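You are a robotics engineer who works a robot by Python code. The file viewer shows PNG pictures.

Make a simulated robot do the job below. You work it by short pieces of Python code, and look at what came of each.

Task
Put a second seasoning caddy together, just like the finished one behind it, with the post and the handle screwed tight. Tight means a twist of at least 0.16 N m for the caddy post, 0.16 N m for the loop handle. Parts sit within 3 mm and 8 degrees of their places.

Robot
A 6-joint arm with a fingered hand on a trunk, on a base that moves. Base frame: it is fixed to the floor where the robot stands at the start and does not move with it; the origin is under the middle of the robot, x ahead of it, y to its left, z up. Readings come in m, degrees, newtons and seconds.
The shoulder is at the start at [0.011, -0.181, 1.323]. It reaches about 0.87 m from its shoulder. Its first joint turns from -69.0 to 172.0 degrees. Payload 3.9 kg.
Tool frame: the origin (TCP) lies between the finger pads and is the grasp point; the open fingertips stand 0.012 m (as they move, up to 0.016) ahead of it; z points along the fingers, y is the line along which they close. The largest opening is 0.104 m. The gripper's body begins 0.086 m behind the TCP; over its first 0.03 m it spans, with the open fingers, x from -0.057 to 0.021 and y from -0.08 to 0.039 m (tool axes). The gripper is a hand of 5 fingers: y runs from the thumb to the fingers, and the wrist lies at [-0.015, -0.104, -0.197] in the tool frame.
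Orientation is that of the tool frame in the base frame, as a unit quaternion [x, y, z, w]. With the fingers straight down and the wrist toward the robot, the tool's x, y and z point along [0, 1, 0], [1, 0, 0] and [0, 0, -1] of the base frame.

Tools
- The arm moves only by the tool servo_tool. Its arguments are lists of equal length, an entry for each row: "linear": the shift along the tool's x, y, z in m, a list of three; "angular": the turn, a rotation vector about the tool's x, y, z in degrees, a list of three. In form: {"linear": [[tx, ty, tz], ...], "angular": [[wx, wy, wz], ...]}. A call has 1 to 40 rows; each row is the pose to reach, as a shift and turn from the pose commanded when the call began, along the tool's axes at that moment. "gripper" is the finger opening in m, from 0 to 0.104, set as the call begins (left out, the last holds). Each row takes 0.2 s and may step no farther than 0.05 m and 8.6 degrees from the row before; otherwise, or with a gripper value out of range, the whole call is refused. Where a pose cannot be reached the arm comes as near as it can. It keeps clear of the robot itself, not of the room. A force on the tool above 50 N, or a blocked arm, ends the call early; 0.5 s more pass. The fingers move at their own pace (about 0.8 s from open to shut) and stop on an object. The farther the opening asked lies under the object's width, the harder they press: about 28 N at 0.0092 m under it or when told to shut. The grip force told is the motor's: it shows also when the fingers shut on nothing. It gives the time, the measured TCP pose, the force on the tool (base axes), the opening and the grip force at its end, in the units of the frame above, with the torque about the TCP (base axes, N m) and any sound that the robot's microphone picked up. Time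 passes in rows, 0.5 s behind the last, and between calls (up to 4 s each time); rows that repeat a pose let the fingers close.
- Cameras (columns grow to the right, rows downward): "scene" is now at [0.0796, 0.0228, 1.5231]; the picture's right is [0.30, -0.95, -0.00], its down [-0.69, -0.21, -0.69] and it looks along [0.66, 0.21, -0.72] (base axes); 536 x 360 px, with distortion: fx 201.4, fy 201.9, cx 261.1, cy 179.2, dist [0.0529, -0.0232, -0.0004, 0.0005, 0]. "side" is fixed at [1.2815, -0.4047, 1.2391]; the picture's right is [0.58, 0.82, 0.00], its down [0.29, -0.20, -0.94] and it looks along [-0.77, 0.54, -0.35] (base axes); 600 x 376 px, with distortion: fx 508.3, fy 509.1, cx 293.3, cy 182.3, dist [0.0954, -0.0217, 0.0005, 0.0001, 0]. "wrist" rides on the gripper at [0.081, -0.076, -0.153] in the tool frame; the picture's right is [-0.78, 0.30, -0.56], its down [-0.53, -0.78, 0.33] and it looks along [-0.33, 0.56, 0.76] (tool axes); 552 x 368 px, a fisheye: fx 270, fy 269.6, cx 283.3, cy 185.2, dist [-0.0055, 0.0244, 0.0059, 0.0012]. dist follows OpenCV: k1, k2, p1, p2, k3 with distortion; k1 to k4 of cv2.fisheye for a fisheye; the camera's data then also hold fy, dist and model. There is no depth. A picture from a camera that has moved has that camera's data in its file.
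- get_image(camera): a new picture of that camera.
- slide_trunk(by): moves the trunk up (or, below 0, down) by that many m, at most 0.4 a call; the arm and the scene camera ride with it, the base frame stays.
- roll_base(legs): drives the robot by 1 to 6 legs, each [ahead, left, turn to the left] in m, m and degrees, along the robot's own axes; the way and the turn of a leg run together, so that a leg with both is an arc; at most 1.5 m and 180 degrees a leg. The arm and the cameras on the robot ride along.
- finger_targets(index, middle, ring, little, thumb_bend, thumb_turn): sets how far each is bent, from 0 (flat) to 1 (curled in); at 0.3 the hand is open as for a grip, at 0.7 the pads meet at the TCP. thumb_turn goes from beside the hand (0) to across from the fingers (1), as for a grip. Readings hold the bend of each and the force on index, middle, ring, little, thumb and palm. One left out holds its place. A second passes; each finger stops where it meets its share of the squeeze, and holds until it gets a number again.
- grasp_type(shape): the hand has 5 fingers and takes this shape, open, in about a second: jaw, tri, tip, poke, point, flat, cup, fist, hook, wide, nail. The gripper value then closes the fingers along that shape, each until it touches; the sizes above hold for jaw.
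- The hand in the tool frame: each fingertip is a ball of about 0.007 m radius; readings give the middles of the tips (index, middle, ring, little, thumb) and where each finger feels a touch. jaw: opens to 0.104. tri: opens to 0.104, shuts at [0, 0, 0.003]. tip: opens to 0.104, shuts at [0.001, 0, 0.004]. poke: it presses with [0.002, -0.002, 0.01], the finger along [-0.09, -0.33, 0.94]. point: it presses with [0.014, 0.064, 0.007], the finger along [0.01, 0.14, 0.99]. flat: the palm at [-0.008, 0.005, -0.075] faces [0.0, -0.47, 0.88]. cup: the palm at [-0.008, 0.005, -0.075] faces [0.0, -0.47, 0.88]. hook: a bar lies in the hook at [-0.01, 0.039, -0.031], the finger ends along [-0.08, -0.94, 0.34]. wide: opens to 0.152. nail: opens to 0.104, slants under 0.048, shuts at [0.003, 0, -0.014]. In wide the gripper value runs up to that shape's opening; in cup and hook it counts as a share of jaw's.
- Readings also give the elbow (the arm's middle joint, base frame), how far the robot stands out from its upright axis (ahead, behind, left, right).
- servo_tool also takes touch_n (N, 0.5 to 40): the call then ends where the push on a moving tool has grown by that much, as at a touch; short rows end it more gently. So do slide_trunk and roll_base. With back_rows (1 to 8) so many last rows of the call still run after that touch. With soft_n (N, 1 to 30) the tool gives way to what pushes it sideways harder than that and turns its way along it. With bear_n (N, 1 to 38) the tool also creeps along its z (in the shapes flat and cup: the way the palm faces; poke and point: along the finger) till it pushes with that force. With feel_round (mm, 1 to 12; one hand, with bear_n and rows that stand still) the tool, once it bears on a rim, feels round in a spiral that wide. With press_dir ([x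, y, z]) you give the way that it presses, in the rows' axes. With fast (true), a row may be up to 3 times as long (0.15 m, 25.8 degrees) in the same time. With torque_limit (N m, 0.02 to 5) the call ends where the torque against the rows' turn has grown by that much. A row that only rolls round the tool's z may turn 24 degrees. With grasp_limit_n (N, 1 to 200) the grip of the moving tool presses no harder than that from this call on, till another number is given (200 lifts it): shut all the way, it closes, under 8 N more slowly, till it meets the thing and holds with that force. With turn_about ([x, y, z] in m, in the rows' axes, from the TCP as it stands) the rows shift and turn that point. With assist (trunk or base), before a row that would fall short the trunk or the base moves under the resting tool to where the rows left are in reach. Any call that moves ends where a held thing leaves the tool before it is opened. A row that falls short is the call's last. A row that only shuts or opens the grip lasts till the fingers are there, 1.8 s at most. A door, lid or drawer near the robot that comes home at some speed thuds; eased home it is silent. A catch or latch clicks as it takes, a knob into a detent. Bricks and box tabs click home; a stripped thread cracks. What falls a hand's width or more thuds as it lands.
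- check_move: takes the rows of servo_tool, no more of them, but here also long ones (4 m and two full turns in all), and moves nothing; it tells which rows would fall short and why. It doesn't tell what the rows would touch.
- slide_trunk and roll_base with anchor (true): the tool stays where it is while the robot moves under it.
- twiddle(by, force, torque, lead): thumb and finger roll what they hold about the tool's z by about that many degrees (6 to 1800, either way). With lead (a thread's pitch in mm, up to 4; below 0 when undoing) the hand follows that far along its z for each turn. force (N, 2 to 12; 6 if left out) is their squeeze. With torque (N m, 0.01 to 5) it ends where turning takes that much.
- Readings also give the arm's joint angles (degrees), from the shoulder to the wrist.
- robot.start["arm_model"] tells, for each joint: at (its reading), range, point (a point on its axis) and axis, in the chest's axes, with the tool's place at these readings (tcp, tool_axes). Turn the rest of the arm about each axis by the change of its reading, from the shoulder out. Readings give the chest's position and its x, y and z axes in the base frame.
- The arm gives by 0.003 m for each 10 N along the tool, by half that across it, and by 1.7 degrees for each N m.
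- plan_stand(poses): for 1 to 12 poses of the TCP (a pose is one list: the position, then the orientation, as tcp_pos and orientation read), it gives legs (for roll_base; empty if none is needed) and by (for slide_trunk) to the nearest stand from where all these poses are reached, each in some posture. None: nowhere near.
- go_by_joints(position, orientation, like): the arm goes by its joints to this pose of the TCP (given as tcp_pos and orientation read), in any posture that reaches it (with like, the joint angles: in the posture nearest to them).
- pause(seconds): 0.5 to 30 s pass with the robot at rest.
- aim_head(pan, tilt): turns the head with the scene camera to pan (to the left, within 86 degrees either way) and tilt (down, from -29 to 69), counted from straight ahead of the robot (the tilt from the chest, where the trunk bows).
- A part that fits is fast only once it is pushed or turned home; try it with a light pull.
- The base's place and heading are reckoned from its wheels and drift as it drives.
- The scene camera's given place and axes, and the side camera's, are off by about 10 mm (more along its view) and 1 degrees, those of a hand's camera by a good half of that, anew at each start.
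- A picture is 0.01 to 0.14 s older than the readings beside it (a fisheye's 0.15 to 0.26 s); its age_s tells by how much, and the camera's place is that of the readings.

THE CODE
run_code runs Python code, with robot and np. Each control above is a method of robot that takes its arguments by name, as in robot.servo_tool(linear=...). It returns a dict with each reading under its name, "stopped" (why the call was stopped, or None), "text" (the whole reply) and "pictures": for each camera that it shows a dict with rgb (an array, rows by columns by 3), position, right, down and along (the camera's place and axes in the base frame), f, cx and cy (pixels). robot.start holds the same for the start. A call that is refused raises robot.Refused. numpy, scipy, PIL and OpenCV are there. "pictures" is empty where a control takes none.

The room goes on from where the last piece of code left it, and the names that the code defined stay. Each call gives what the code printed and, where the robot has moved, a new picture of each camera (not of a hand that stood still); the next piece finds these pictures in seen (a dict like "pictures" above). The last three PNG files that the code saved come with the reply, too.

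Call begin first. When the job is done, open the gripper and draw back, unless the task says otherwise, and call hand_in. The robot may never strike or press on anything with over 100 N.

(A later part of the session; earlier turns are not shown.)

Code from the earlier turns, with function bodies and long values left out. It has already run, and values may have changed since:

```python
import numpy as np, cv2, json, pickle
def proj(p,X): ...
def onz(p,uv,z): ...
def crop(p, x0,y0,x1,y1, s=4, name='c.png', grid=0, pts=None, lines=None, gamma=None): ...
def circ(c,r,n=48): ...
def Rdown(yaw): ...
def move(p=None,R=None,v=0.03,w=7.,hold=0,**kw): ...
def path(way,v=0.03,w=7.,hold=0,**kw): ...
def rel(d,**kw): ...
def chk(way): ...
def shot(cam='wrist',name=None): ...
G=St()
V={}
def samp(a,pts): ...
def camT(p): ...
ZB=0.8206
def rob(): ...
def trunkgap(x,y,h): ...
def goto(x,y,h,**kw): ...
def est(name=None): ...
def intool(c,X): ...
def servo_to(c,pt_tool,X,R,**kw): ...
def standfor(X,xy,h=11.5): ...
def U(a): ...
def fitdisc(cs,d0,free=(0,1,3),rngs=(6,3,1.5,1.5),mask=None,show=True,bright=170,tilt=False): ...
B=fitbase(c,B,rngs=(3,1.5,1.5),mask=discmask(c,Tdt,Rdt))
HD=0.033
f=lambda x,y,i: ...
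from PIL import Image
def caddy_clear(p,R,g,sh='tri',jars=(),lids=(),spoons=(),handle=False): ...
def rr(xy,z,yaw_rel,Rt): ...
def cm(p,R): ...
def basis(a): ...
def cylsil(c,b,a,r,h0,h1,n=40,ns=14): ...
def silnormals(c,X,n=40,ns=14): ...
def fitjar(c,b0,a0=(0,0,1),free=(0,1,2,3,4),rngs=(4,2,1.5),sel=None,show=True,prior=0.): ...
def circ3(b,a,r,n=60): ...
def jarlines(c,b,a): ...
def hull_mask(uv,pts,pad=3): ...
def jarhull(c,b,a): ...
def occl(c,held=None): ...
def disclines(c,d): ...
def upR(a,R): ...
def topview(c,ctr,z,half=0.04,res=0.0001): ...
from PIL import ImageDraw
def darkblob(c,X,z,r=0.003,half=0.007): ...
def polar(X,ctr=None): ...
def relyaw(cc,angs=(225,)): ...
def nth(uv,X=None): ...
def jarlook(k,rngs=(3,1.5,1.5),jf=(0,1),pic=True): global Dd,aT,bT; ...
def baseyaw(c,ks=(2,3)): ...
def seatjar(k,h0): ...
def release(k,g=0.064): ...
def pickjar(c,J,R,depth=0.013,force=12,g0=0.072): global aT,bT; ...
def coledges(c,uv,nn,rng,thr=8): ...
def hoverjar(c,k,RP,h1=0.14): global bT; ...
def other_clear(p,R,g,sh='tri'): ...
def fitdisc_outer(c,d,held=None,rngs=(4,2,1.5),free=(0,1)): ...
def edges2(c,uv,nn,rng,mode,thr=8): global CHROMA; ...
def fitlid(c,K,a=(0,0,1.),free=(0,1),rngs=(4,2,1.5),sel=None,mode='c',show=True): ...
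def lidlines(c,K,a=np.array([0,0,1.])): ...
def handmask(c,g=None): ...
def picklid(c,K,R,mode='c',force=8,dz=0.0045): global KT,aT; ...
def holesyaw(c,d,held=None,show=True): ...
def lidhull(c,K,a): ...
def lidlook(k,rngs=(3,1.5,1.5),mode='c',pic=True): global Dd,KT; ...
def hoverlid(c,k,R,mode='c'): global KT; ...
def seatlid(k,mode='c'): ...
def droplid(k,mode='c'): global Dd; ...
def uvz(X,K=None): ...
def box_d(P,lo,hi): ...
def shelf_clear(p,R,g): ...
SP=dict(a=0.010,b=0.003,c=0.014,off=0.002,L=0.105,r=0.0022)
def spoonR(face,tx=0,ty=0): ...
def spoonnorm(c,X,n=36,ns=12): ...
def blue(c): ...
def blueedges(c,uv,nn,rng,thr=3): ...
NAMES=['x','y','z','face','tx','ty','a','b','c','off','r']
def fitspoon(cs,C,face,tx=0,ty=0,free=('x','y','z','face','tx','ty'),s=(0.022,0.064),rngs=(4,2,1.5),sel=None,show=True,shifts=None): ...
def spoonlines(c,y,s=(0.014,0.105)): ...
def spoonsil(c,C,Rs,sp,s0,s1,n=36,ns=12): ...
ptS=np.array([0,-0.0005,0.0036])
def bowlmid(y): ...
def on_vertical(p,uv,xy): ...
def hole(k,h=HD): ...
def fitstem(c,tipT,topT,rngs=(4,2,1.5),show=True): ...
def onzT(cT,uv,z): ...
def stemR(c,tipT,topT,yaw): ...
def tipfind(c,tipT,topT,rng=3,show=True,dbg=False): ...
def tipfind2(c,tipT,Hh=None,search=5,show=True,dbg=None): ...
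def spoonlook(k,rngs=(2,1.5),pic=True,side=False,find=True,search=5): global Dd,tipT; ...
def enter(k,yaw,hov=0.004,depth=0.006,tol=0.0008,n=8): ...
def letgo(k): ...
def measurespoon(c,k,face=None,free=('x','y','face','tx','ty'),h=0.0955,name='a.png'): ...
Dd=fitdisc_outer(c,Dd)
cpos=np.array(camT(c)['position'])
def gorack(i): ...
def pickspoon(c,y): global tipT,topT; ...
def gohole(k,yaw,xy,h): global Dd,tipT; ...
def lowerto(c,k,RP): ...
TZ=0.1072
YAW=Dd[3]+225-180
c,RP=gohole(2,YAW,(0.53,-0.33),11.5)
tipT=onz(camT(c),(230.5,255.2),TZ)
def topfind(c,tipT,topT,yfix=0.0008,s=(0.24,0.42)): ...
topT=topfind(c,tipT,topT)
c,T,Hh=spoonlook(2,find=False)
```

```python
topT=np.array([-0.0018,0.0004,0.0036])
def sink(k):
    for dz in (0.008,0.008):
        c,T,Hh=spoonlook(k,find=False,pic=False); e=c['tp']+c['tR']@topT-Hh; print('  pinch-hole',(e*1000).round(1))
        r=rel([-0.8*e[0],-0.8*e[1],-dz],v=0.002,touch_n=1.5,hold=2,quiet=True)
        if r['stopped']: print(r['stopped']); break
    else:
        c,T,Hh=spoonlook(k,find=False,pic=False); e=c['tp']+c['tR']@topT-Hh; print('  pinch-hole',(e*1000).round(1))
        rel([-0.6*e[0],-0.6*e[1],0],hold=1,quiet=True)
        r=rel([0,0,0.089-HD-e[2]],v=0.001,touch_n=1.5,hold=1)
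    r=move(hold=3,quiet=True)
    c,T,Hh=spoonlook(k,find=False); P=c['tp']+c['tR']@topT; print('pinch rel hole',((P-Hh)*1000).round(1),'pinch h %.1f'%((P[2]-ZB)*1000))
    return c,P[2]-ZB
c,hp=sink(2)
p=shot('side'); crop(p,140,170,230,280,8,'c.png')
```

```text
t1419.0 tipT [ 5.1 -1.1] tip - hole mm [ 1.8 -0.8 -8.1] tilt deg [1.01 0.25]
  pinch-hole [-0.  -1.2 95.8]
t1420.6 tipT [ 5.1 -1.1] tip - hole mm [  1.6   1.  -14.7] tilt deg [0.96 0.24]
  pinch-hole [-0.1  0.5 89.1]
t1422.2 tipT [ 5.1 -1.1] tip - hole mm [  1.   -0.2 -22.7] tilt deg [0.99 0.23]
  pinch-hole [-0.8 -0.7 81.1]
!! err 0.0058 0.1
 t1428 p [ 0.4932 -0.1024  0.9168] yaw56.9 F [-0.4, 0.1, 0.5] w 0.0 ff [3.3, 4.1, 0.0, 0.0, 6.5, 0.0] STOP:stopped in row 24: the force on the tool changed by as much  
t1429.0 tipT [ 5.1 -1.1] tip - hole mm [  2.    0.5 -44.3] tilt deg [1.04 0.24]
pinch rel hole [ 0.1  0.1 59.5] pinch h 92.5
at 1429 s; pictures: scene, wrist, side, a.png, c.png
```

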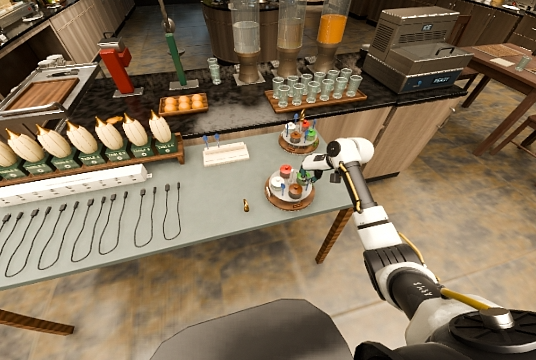

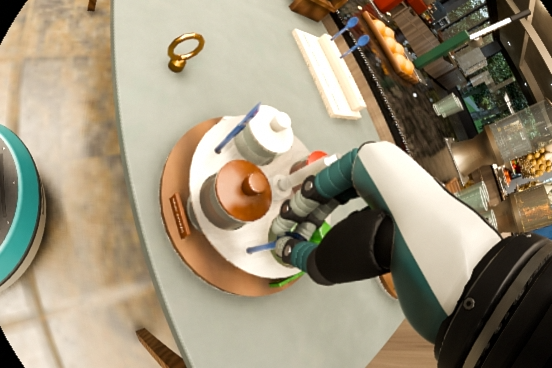

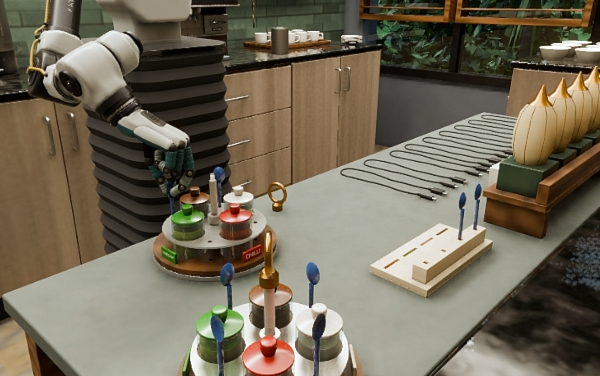

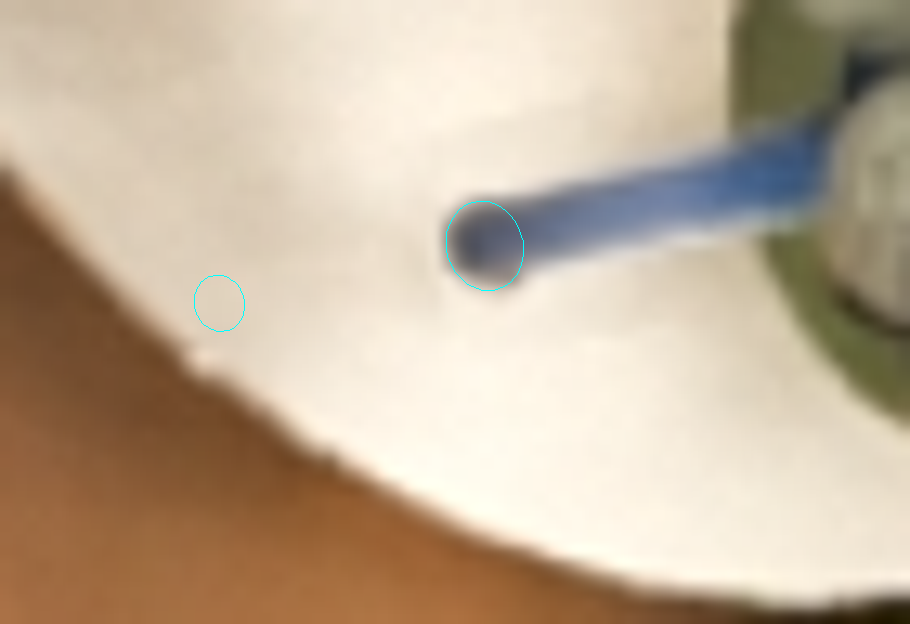

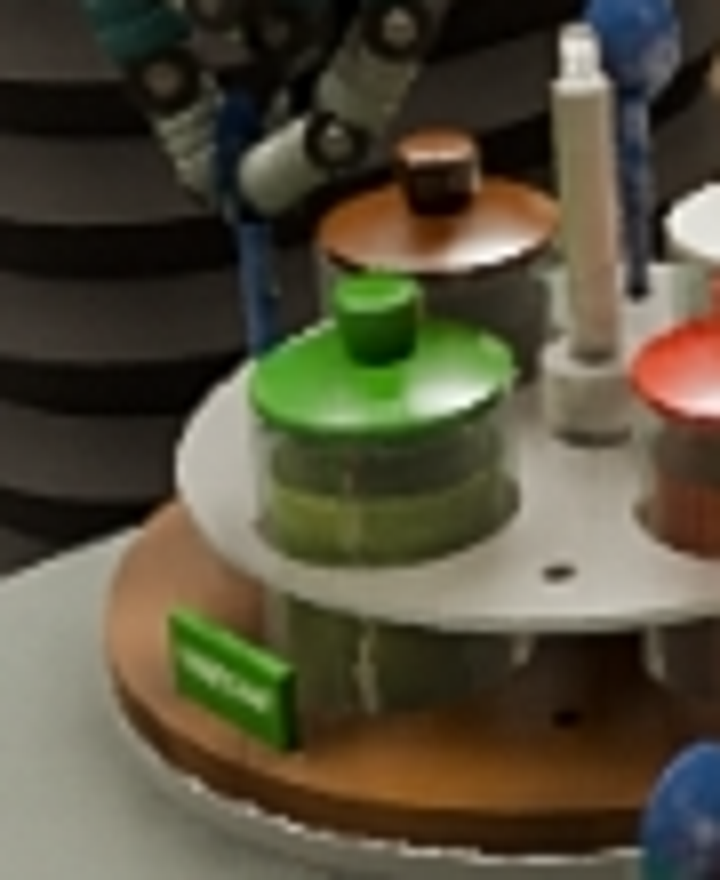

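```python
letgo(2)
c=est(); Dd=fitdisc_outer(c,Dd); y=measurespoon(c,2,name='b.png')
def lookdown(yaw,z=0.99,ctr=None):
    global Dd
    R=Rdown(yaw); p=np.r_[(Dd if ctr is None else ctr)[:2],0]-R@cpos; p[2]=z
    print(chk([(p,R)]))
    path([(np.r_[G.p[:2],max(z,G.p[2])],G.R),(np.r_[p[:2],max(z,G.p[2])],R),(p,R)],v=0.015,hold=5,quiet=True)
    c=est(); Dd=fitdisc_outer(c,Dd,rngs=(5,3,1.5)); B[:2]=Dd[:2]
    im,tp_=topview(c,Dd,ZB+0.096,0.1,0.0002); I=Image.fromarray(im); D_=ImageDraw.Draw(I)
    for k in range(4):
        a_=Dd[3]+45+90*k; D_.line([tuple(u) for u in tp_(np.array([hole(k)+0.012*U(a_)+s*U(a_+90) for s in (-0.02,0.02)]))],fill=(255,0,0))
    I.save('a.png'); return c
c=lookdown(11,1.0)
for k in (1,2): measurespoon(c,k,name=None)
cm_=V['modeltop']; D0=Dd.copy(); Dd=fitdisc(cm_,np.r_[0.8765,-0.1405,Dd[2],-32,Dd[4:]],free=(0,1),rngs=(10,5,2,1.5),mask=lambda c,X,N,uv:np.hypot(*(X[:,:2]-[0.8765,-0.1405]).T)>0.089,bright=120)
MD=Dd.copy()
for k in range(4): measurespoon(cm_,k,name=None)
Dd=D0
```

```text
t1436 p [ 0.493  -0.1026  0.9464] yaw57.0 F [-0.4, 0.4, 0.4] w 0.0206 ff [0.0, 0.0, 0.1, 0.1, 0.0, 0.0]   | mean force: [0.1, 0.15, -0.01]
disc [ 0.5348 -0.0439  0.8531 11.6     0.0561  0.0275  0.0901] n 49 med 0.19 inl 44
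spoon {'x': 499.74, 'y': -104.99, 'face': 222.01, 'tx': 1.44, 'ty': -1.3} n 43 med 0.11 inl 41
  spoon 2 bowl offset mm [ 3.9 -2.1 95.5] face err -14.6
(np.float64(0.1), np.float64(34.0), array([ 49.,  16.,   0.,  59.,  16., -72.,  -8.]))
disc [ 0.536  -0.0432  0.8531 11.6     0.0561  0.0275  0.0901] n 53 med 0.12 inl 49
spoon {'x': 476.3, 'y': -2.43, 'face': 143.6, 'tx': 2.86, 'ty': 0.51} n 37 med 0.15 inl 32
  spoon 1 bowl offset mm [-0.7  1.8 95.5] face err -3.0
spoon {'x': 497.03, 'y': -107.01, 'face': 227.88, 'tx': -8.7, 'ty': -16.56} n 14 med 0.12 inl 13
  spoon 2 bowl offset mm [-0.  -4.8 95.5] face err -8.7
disc [  0.8741  -0.1406   0.8531 -32.       0.0561   0.0275   0.0901] n 53 med 0.15 inl 49
spoon {'x': 943.81, 'y': -126.03, 'face': 11.63, 'tx': -1.29, 'ty': 0.45} n 40 med 0.22 inl 35
  spoon 0 bowl offset mm [ 0.9 -1.4 95.5] face err -1.4
spoon {'x': 860.2, 'y': -71.31, 'face': 101.91, 'tx': 1.16, 'ty': -1.85} n 34 med 0.09 inl 30
  spoon 1 bowl offset mm [ 2.   0.4 95.5] face err -1.1
spoon {'x': 804.73, 'y': -156.04, 'face': 190.96, 'tx': 4.38, 'ty': -0.42} n 47 med 0.16 inl 36
  spoon 2 bowl offset mm [-0.4  0.4 95.5] face err -2.0
spoon {'x': 888.48, 'y': -210.3, 'face': 278.17, 'tx': -2.39, 'ty': 2.81} n 44 med 0.16 inl 37
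  spoon 3 bowl offset mm [-1.5 -0.8 95.5] face err -4.8
at 1440 s; pictures: scene, wrist, side, b.png, a.png
```

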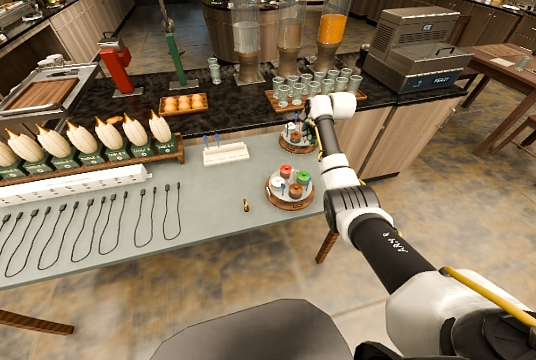

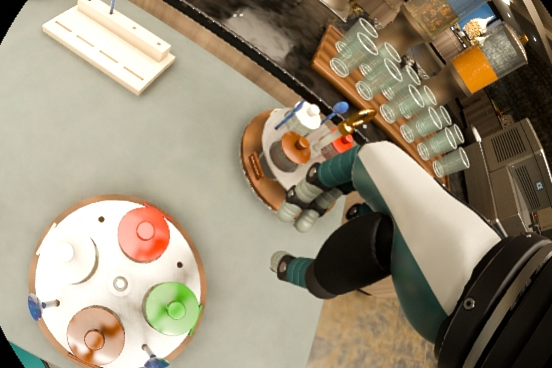

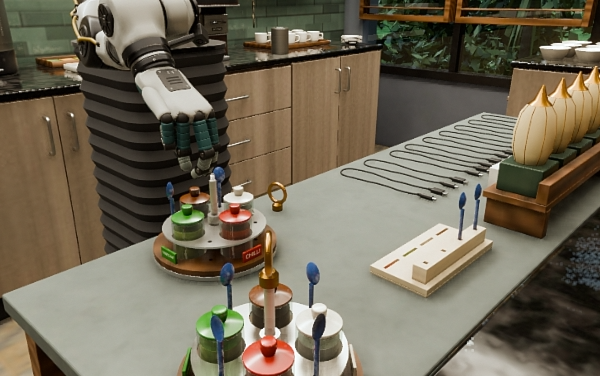

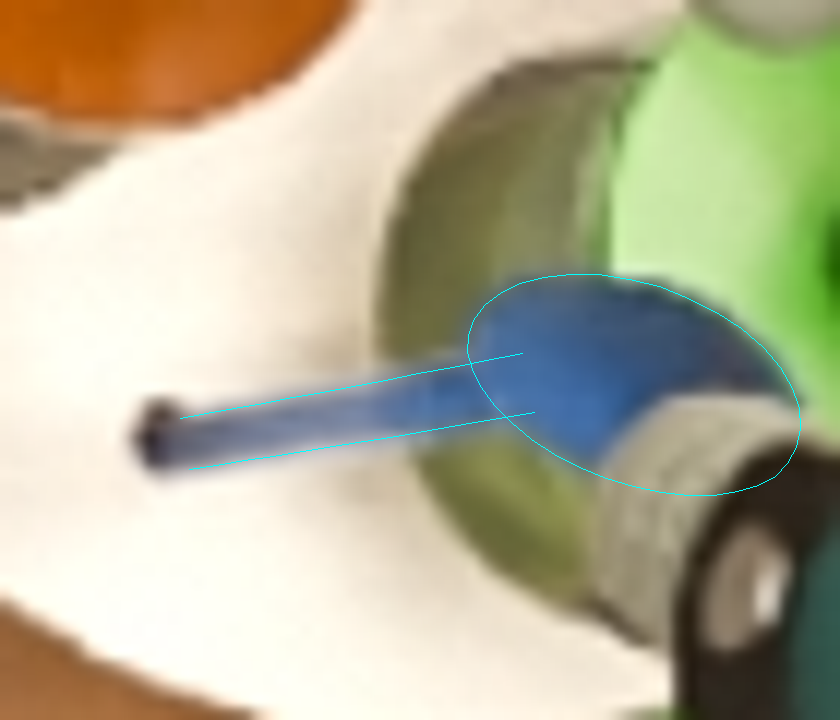

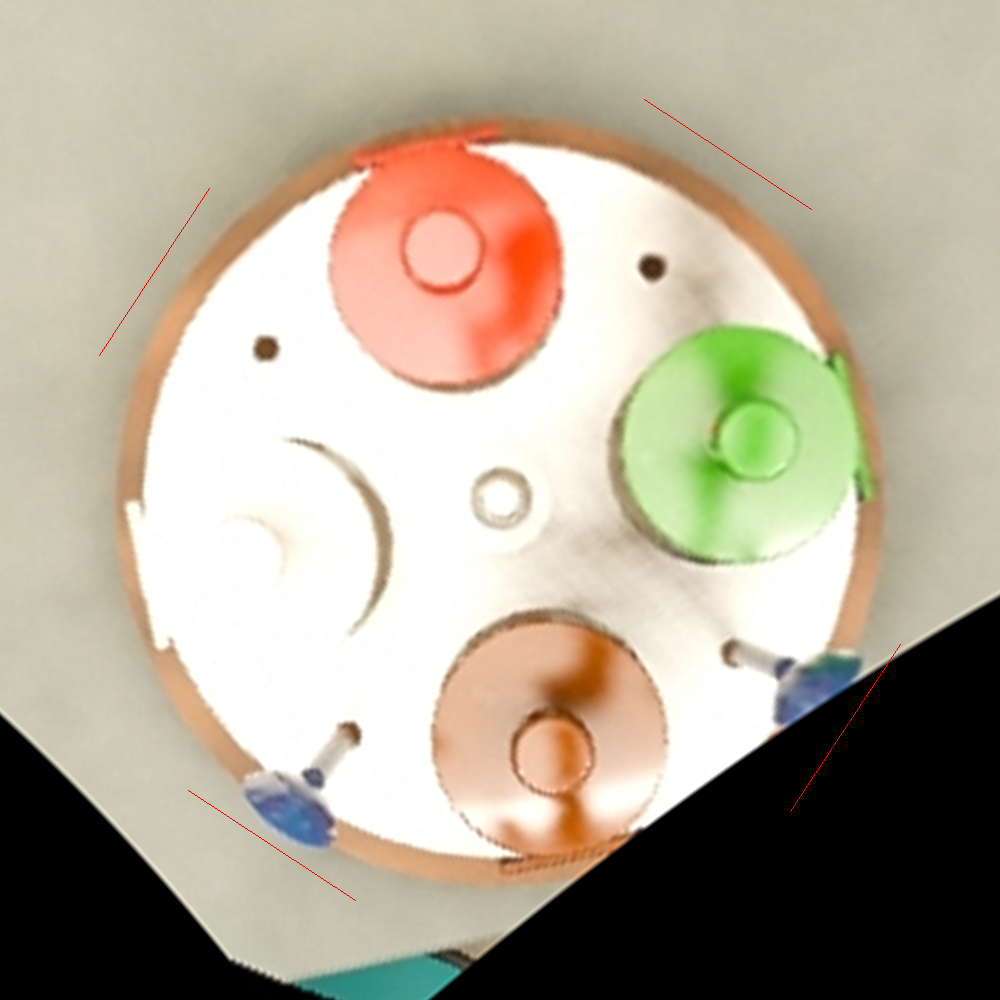

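```python
HB=0.0945
def approachspoon(k,y,yaw,g=0.024,face_free=True):
    """open fingers round the standing spoon k; y = its fitted pose"""
    global Dd
    R=Rdown(yaw); c=est()
    r=servo_to(c,ptS,bowlmid(y)+[0,0,0.05],R,v=0.012,hold=1,gripper=g)
    r=rel([0,0,-0.018],v=0.006,hold=4,quiet=True)
    for dz in (0.032,):
        c=est(); Dd=fitdisc(c,Dd,free=(0,1),rngs=(3,1.5),mask=occl(c),bright=120,show=False)
    return c
def spoonpose(c,k,y0,free=('x','y','face'),name=None,rngs=(3,2,1.5)):
    """stem pinned in the disc's hole"""
    y=np.array(y0,float); y[2]=(ZB+HB)*1000
    for it in range(2):
        t=np.degrees((y[:2]/1000-hole(k)[:2])/(HB-HD+0.012)); y=fitspoon(c,y[:3]/1000,y[3],t[0],t[1],free=free,s=(0.02,0.055),sel=handmask(c),rngs=rngs if it==0 else (1.5,),show=False)
    print('  spoon',k,'offset mm',(y[:2]-hole(k)[:2]*1000).round(1),'face %.1f err %.1f'%(y[3],((y[3]-(Dd[3]+45+90*k))+180)%360-180))
    if name:
        uv=proj(c,hole(k,0.075)).astype(int); crop(c,uv[0]-35,uv[1]-30,uv[0]+40,uv[1]+30,11,name,lines=spoonlines(c,y,(0.014,0.06)))
    return y
def regrip(k,y,yaw,sgn=1,force=4):
    """sgn=1: thumb on the hollow side"""
    R=Rdown(yaw); c=approachspoon(k,y,yaw); y=spoonpose(c,k,y,name='b.png')
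    r=servo_to(c,ptS,bowlmid(y)+[0,0,0.026],R,v=0.004,hold=1)
    r=rel([0,0,-0.026],v=0.003,touch_n=1.5,hold=1,quiet=True); assert r['stopped'] is None; move(hold=4,quiet=True)
    c=est(); fitdisc_q(c); y=spoonpose(c,k,y,name='c.png'); e=intool(c,bowlmid(y))-ptS; print('  offset in tool',(e*1000).round(1)); assert np.linalg.norm(e)<0.004
    rel(G.R@e,hold=3,quiet=True)
    r=move(gripper=0.012,hold=4,grasp_limit_n=force,quiet=True)
    r=move(gripper=0.0,hold=8,grasp_limit_n=force); print(r['fingertips'])
    return y
def fitdisc_q(c):
    global Dd
    Dd=fitdisc(c,Dd,free=(0,1),rngs=(3,1.5,1.5),mask=occl(c),bright=120,show=False); B[:2]=Dd[:2]
y2=np.r_[(hole(2)[:2]+[0.003,-0.003])*1000,(ZB+HB)*1000,223,1,-1,[SP[k]*1000 for k in NAMES[6:]]]
path([(np.r_[hole(2)[:2]+0.01*U(236)[:2],1.0],Rdown(46))],v=0.015,quiet=True)
y2=regrip(2,y2,46)
c=est(); crop(c,240,210,320,270,11,'a.png')
```

```text
spoon 2 offset mm [ 3.8 -2.2] face 222.7 err -13.9
  spoon 2 offset mm [ 4.4 -2.2] face 223.6 err -13.0
  offset in tool [0.2 0.4 0.9]
 t1454 p [ 0.5006 -0.1058  0.9176] yaw46.0 F [-0.5, 0.6, -0.2] w 0.0017 ff [1.3, 1.6, 0.1, 0.0, 2.5, 0.1]   | mean force: [0.13, 0.08, 0.1]
[[0.0077, 0.0069, 0.0038], [-0.0089, 0.0052, 0.0036], [-0.0248, -0.0061, -0.0613], [-0.0358, -0.0072, -0.0663], [0.0007, -0.0104, 0.0029]]
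at 1454 s; pictures: scene, wrist, side, b.png, c.png, a.png
```

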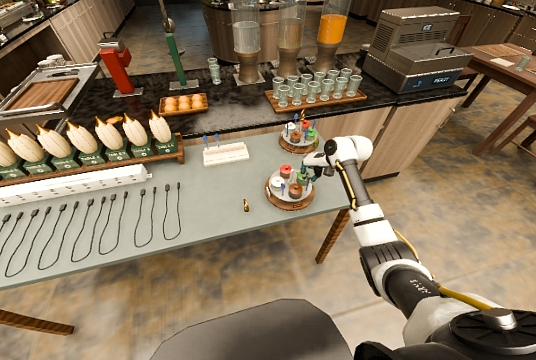

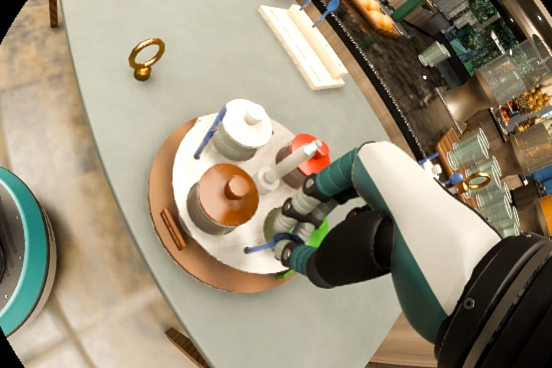

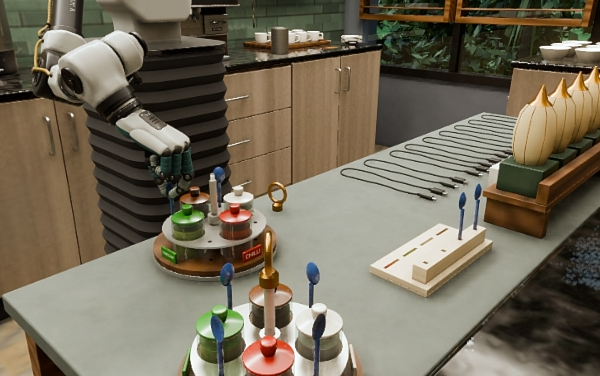

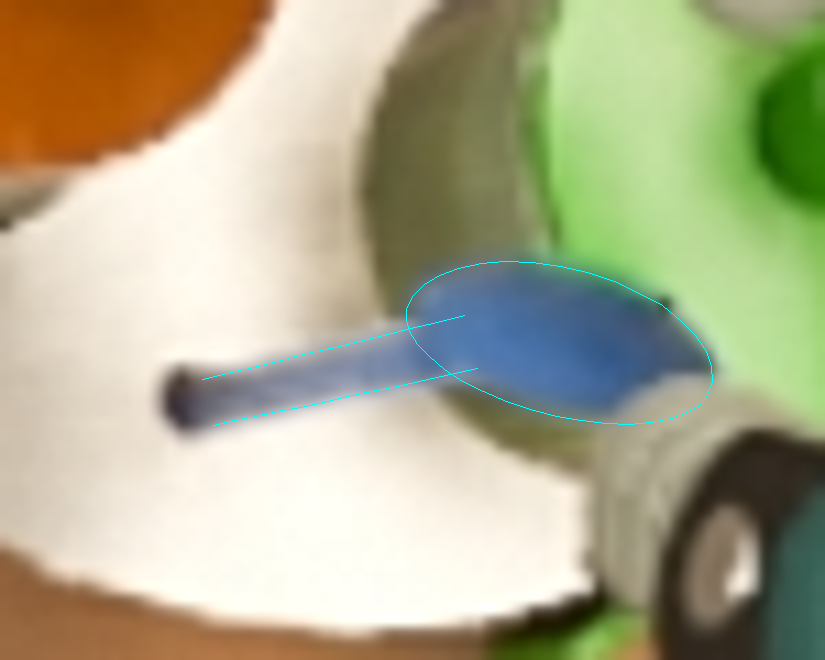

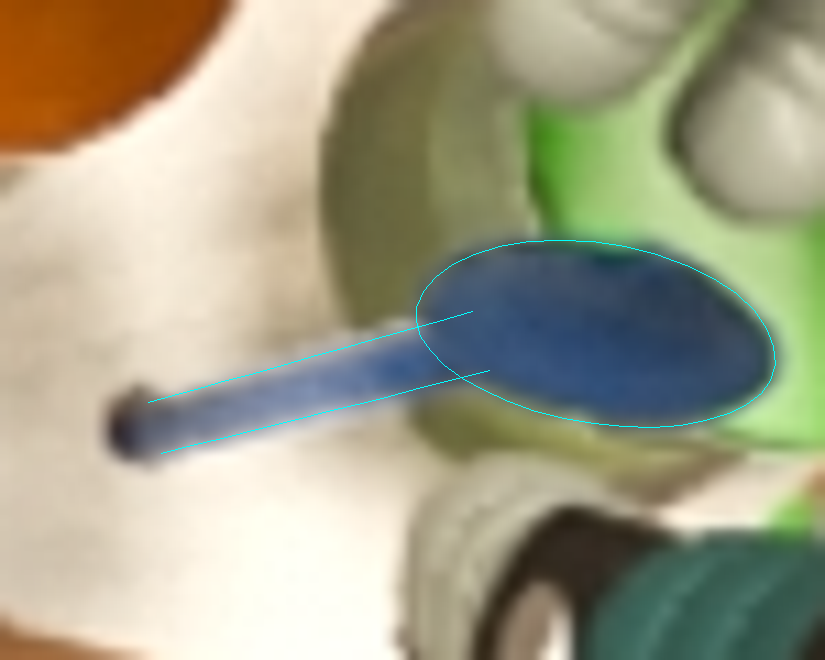

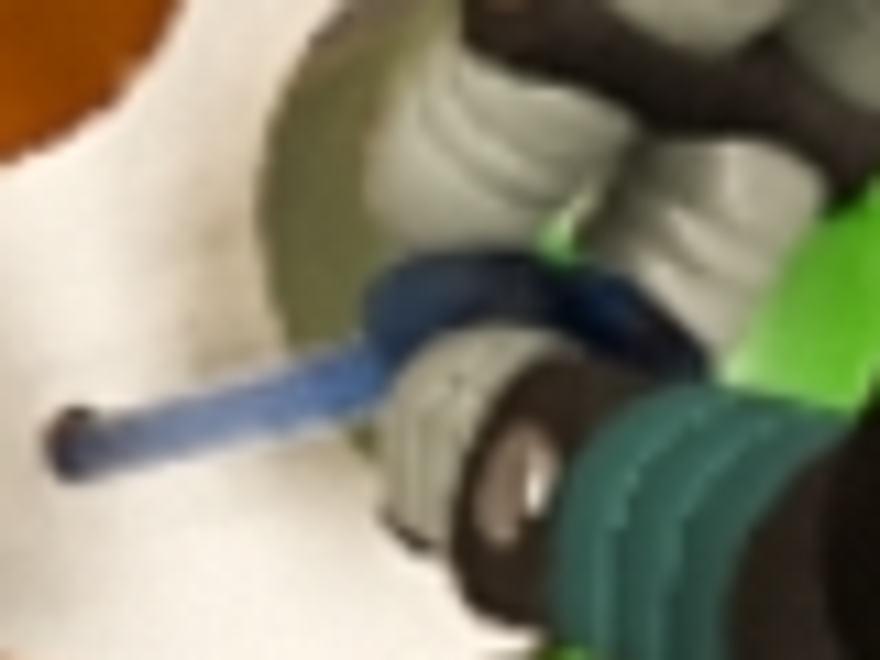

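```python
def setspoon(k,y,yaw,face,stem=(0,0.0,0.0036)):
    c=est(); fitdisc_q(c); z=(c['tp']+c['tR']@np.array(stem))[2]
    r=servo_to(c,np.array(stem),np.r_[hole(k)[:2],z],Rdown(yaw),v=0.0015,w=3,hold=4)
    c=est(); fitdisc_q(c); e=c['tp']+c['tR']@np.array(stem)-hole(k); print('  pinch-hole',(e*1000).round(1),G.last['mean force'])
    if np.hypot(*e[:2])>0.0006: rel([-0.8*e[0],-0.8*e[1],0],hold=3,quiet=True)
    r=move(gripper=0.006,hold=5,quiet=True)
    r=move(gripper=0.024,hold=5,quiet=True)
    c=est(); fitdisc_q(c); y=y.copy(); y[:2]=hole(k)[:2]*1000; y[3]=face
    return c,spoonpose(c,k,y,name='c.png')
c,y2=setspoon(2,y2,58,236.6)
```

```text
pinch-hole [ 0.3  0.5 62.4] [0.23, 0.37, 0.12]
  spoon 2 offset mm [ 2.8 -2.2] face 226.5 err -10.1
at 1460 s; pictures: scene, wrist, side, c.png
```

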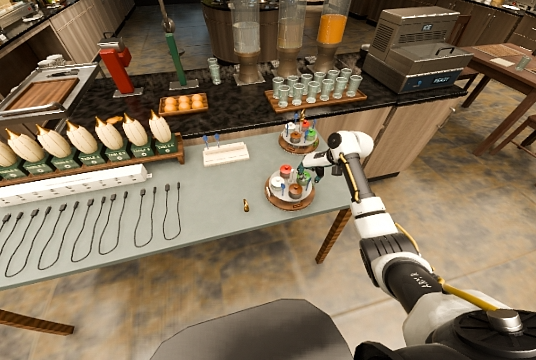

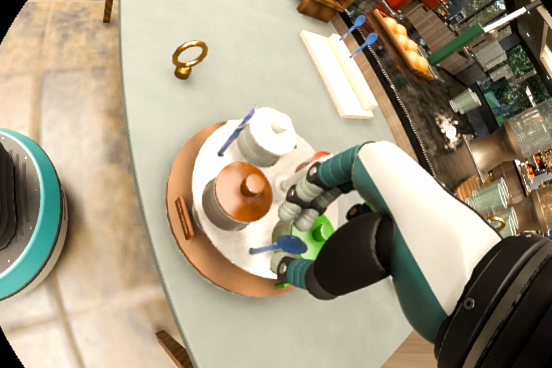

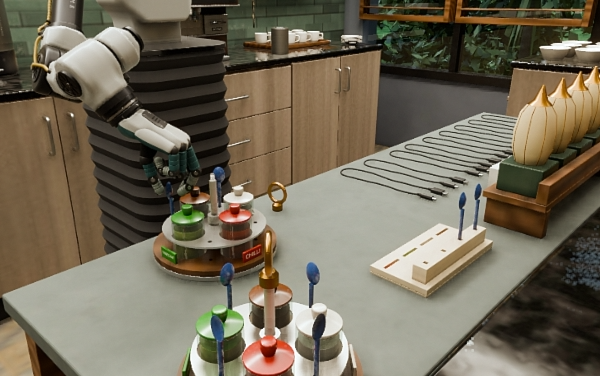

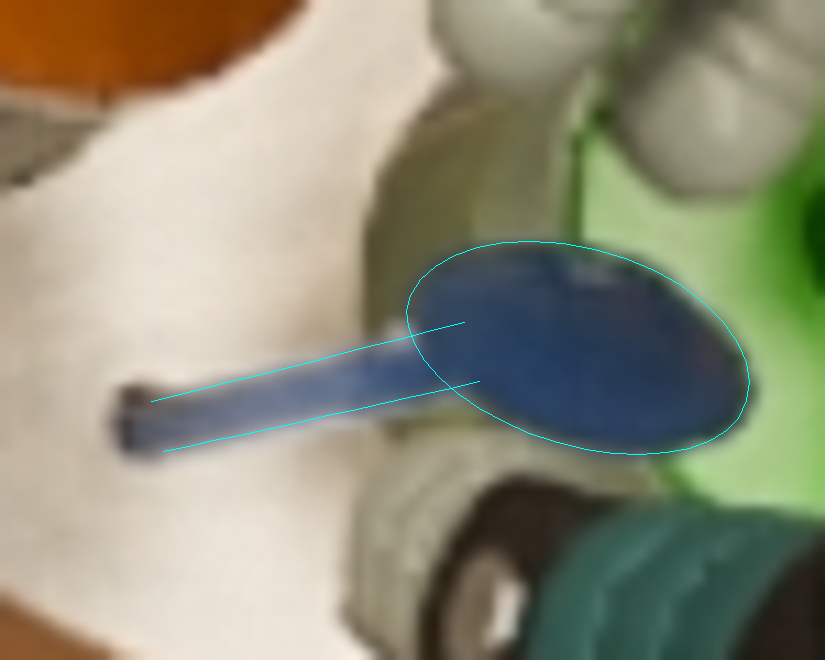

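```python
def repinch(k,y,yaw,force=4):
    R=Rdown(yaw); c=est()
    r=servo_to(c,ptS,bowlmid(y),R,v=0.002,w=4,hold=4)
    c=est(); fitdisc_q(c); y=spoonpose(c,k,y); e=intool(c,bowlmid(y))-ptS; print('  offset in tool',(e*1000).round(1)); assert np.linalg.norm(e)<0.004
    if np.linalg.norm(e)>0.0006: rel(G.R@e,hold=3,quiet=True)
    r=move(gripper=0.012,hold=4,grasp_limit_n=force,quiet=True)
    r=move(gripper=0.0,hold=9,grasp_limit_n=force); print(r['fingertips'])
    return y
def setspoon(k,y,yaw,face,stem=(0,0.0,0.0036),lift=0.003,off=(0,0)):
    stem=np.array(stem); tg=lambda:hole(k)[:2]+np.array(off)
    c=est(); fitdisc_q(c); z=(c['tp']+c['tR']@stem)[2]
    r=servo_to(c,stem,np.r_[tg(),z+lift],Rdown(yaw),v=0.0015,w=3,hold=4)
    c=est(); fitdisc_q(c); e=(c['tp']+c['tR']@stem)[:2]-tg(); print('  pinch-hole',(e*1000).round(1),G.last['mean force'])
    if lift: r=rel([-0.8*e[0],-0.8*e[1],-lift-0.0003],v=0.0008,hold=3)
    c=est(); crop(c,240,210,320,270,10,'b.png')
    r=move(gripper=0.0,grasp_limit_n=1,hold=8)
    r=move(gripper=0.005,hold=5,quiet=True)
    r=move(gripper=0.024,hold=5,grasp_limit_n=4,quiet=True)
    c=est(); fitdisc_q(c); y=y.copy(); y[:2]=hole(k)[:2]*1000; y[3]=face
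    return c,spoonpose(c,k,y,name='c.png')
y2=repinch(2,y2,48)
c,y2=setspoon(2,y2,60,236.6)
```

```text
spoon 2 offset mm [ 2.4 -2.6] face 228.0 err -8.6
  offset in tool [-0.2  0.7 -0.9]
 t1467 p [ 0.4986 -0.1052  0.9187] yaw48.1 F [-0.4, -0.2, -0.3] w 0.0 ff [2.4, 2.5, 0.0, 0.0, 4.1, 0.1]   | mean force: [0.15, -0.24, 0.0]
[[0.0088, 0.0061, 0.0035], [-0.0085, 0.0038, 0.0043], [-0.0246, -0.0061, -0.0625], [-0.0358, -0.0072, -0.0667], [-0.0003, -0.0088, 0.0033]]
  pinch-hole [-0.9 -0.2] [0.05, 0.35, -0.03]
 t1470 p [ 0.4966 -0.1043  0.9196] yaw59.7 F [0.1, -0.8, 0.4] w 0.0 ff [3.0, 2.5, 0.0, 0.0, 4.6, 0.0]   | mean force: [0.44, -0.15, 0.07]
 t1472 p [ 0.4968 -0.1041  0.9195] yaw59.7 F [0.3, -0.8, 1.3] w 0.0 ff [1.2, 1.6, 0.0, 0.0, 2.4, 0.0]   | mean force: [0.0, -0.15, 1.17]
  spoon 2 offset mm [ 5.  -1.7] face 227.2 err -9.4
at 1476 s; pictures: scene, wrist, side, b.png, c.png
```

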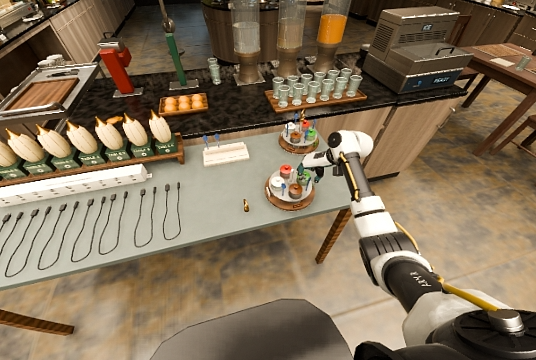

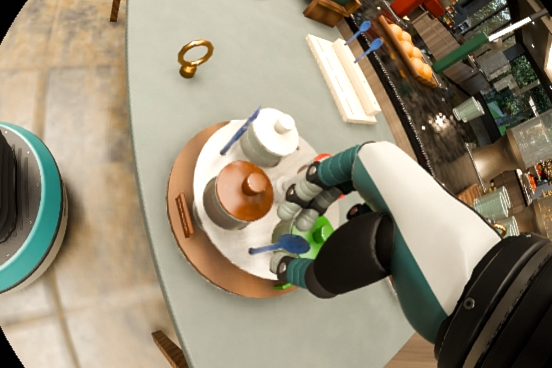

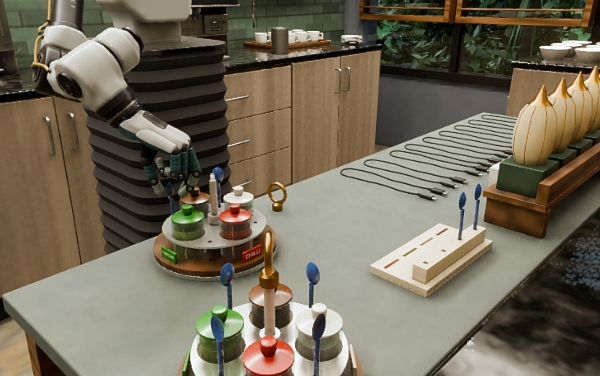

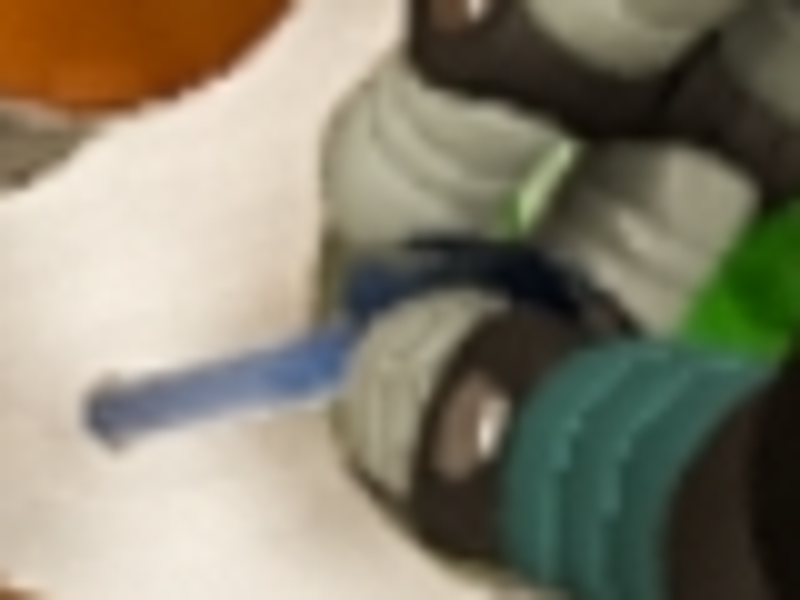

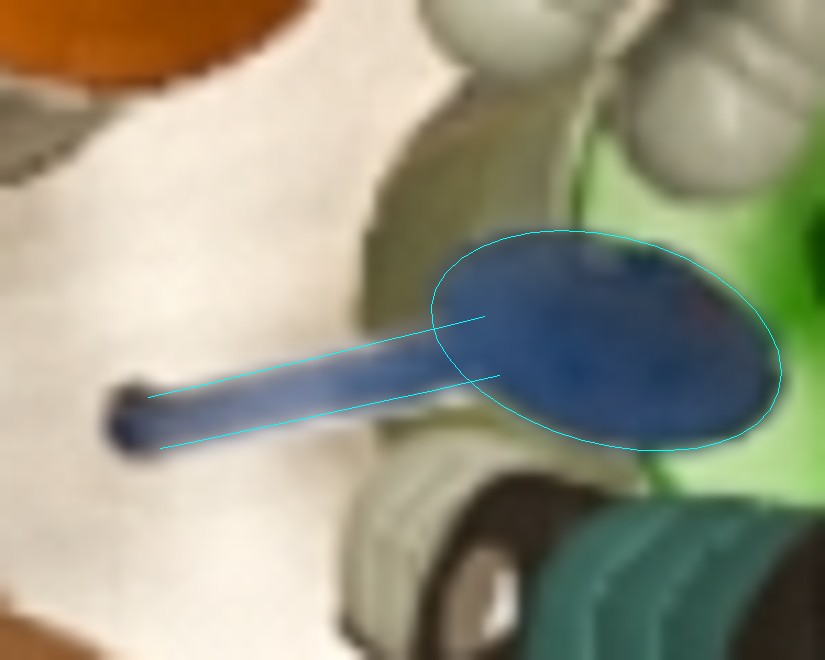

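```python
import inspect
r=rel([0,0,0.035],v=0.004,touch_n=2,hold=4); print(r['stopped'])
cA=est(); fitdisc_q(cA); yA=spoonpose(cA,2,y2,name='a.png'); DA=Dd.copy()
print('cam',np.round(cA['position'],3), 'az from spoon',np.degrees(np.arctan2(*(np.array(cA['position'])[:2]-hole(2)[:2])[::-1])))
from PIL import Image
Image.fromarray(cA['rgb']).resize((1104,736)).save('b.png')
```

```text
t1479 p [ 0.4966 -0.1038  0.9525] yaw59.7 F [0.5, -0.3, -0.6] w 0.0206 ff [0.0, 0.1, 0.0, 0.1, 0.0, 0.0]   | mean force: [-0.07, 0.01, 0.12]
None
  spoon 2 offset mm [ 4.7 -2.3] face 223.1 err -13.5
cam [ 0.379 -0.127  1.109] az from spoon -168.63106014880276
at 1479 s; pictures: scene, wrist, side, a.png, b.png
```

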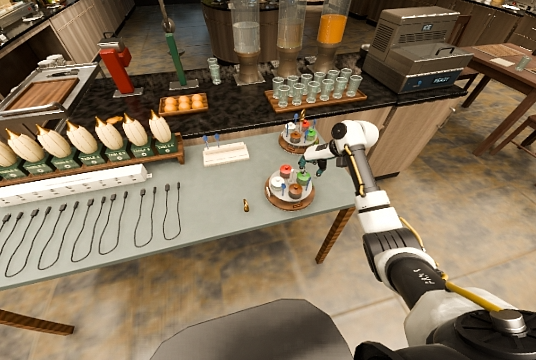

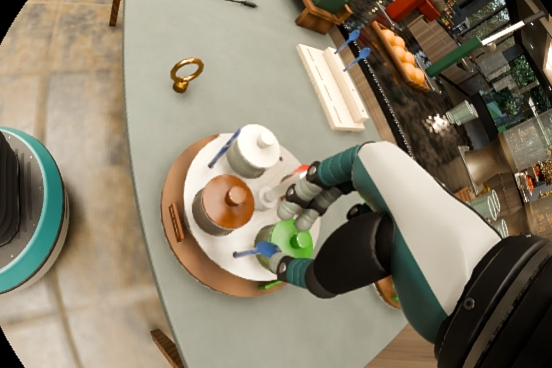

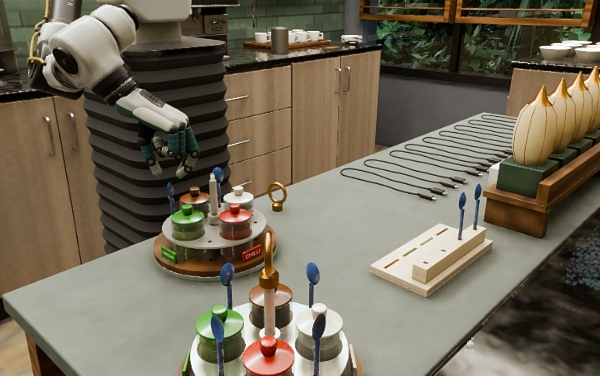

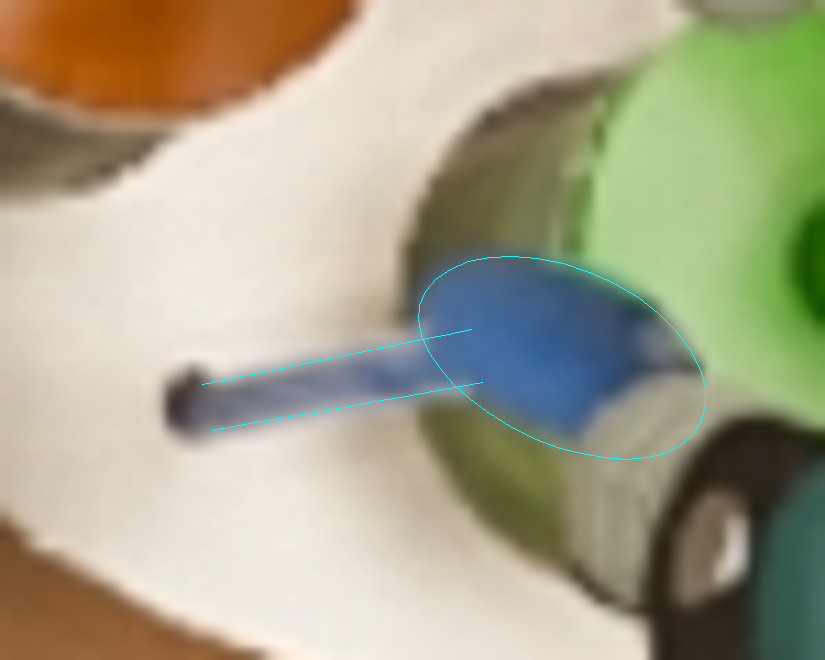

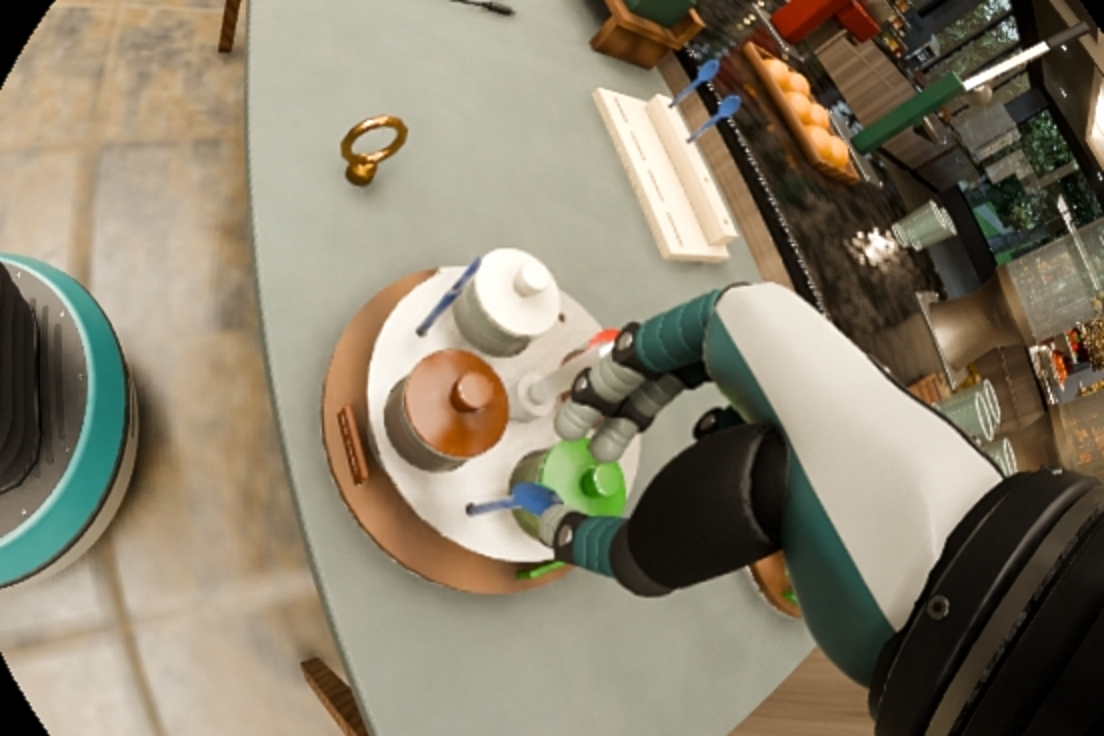

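```python
rel([0,0,0.04],v=0.01,quiet=True)
cB=lookdown(35,0.99,ctr=hole(2))
print('cam',np.round(cB['position'],3))
fitdisc_q(cB)
yB=spoonpose(cB,2,yA,name='b.png')
y1_=np.r_[hole(1,HB)*1000,146.6,0,0,y2[6:]]
y1_=spoonpose(cB,1,y1_,name='c.png')
```

```text
(np.float64(0.0), np.float64(24.0), array([ 51.,  21.,   0.,  55.,  35., -76., -36.]))
disc [ 0.5352 -0.0437  0.8531 11.6     0.0561  0.0275  0.0901] n 63 med 0.16 inl 60
cam [ 0.497 -0.102  1.146]
  spoon 2 offset mm [ 5.  -2.9] face 224.3 err -12.3
  spoon 1 offset mm [-0.5 -0.4] face 147.8 err 1.2
at 1484 s; pictures: scene, wrist, side, a.png, b.png, c.png
```

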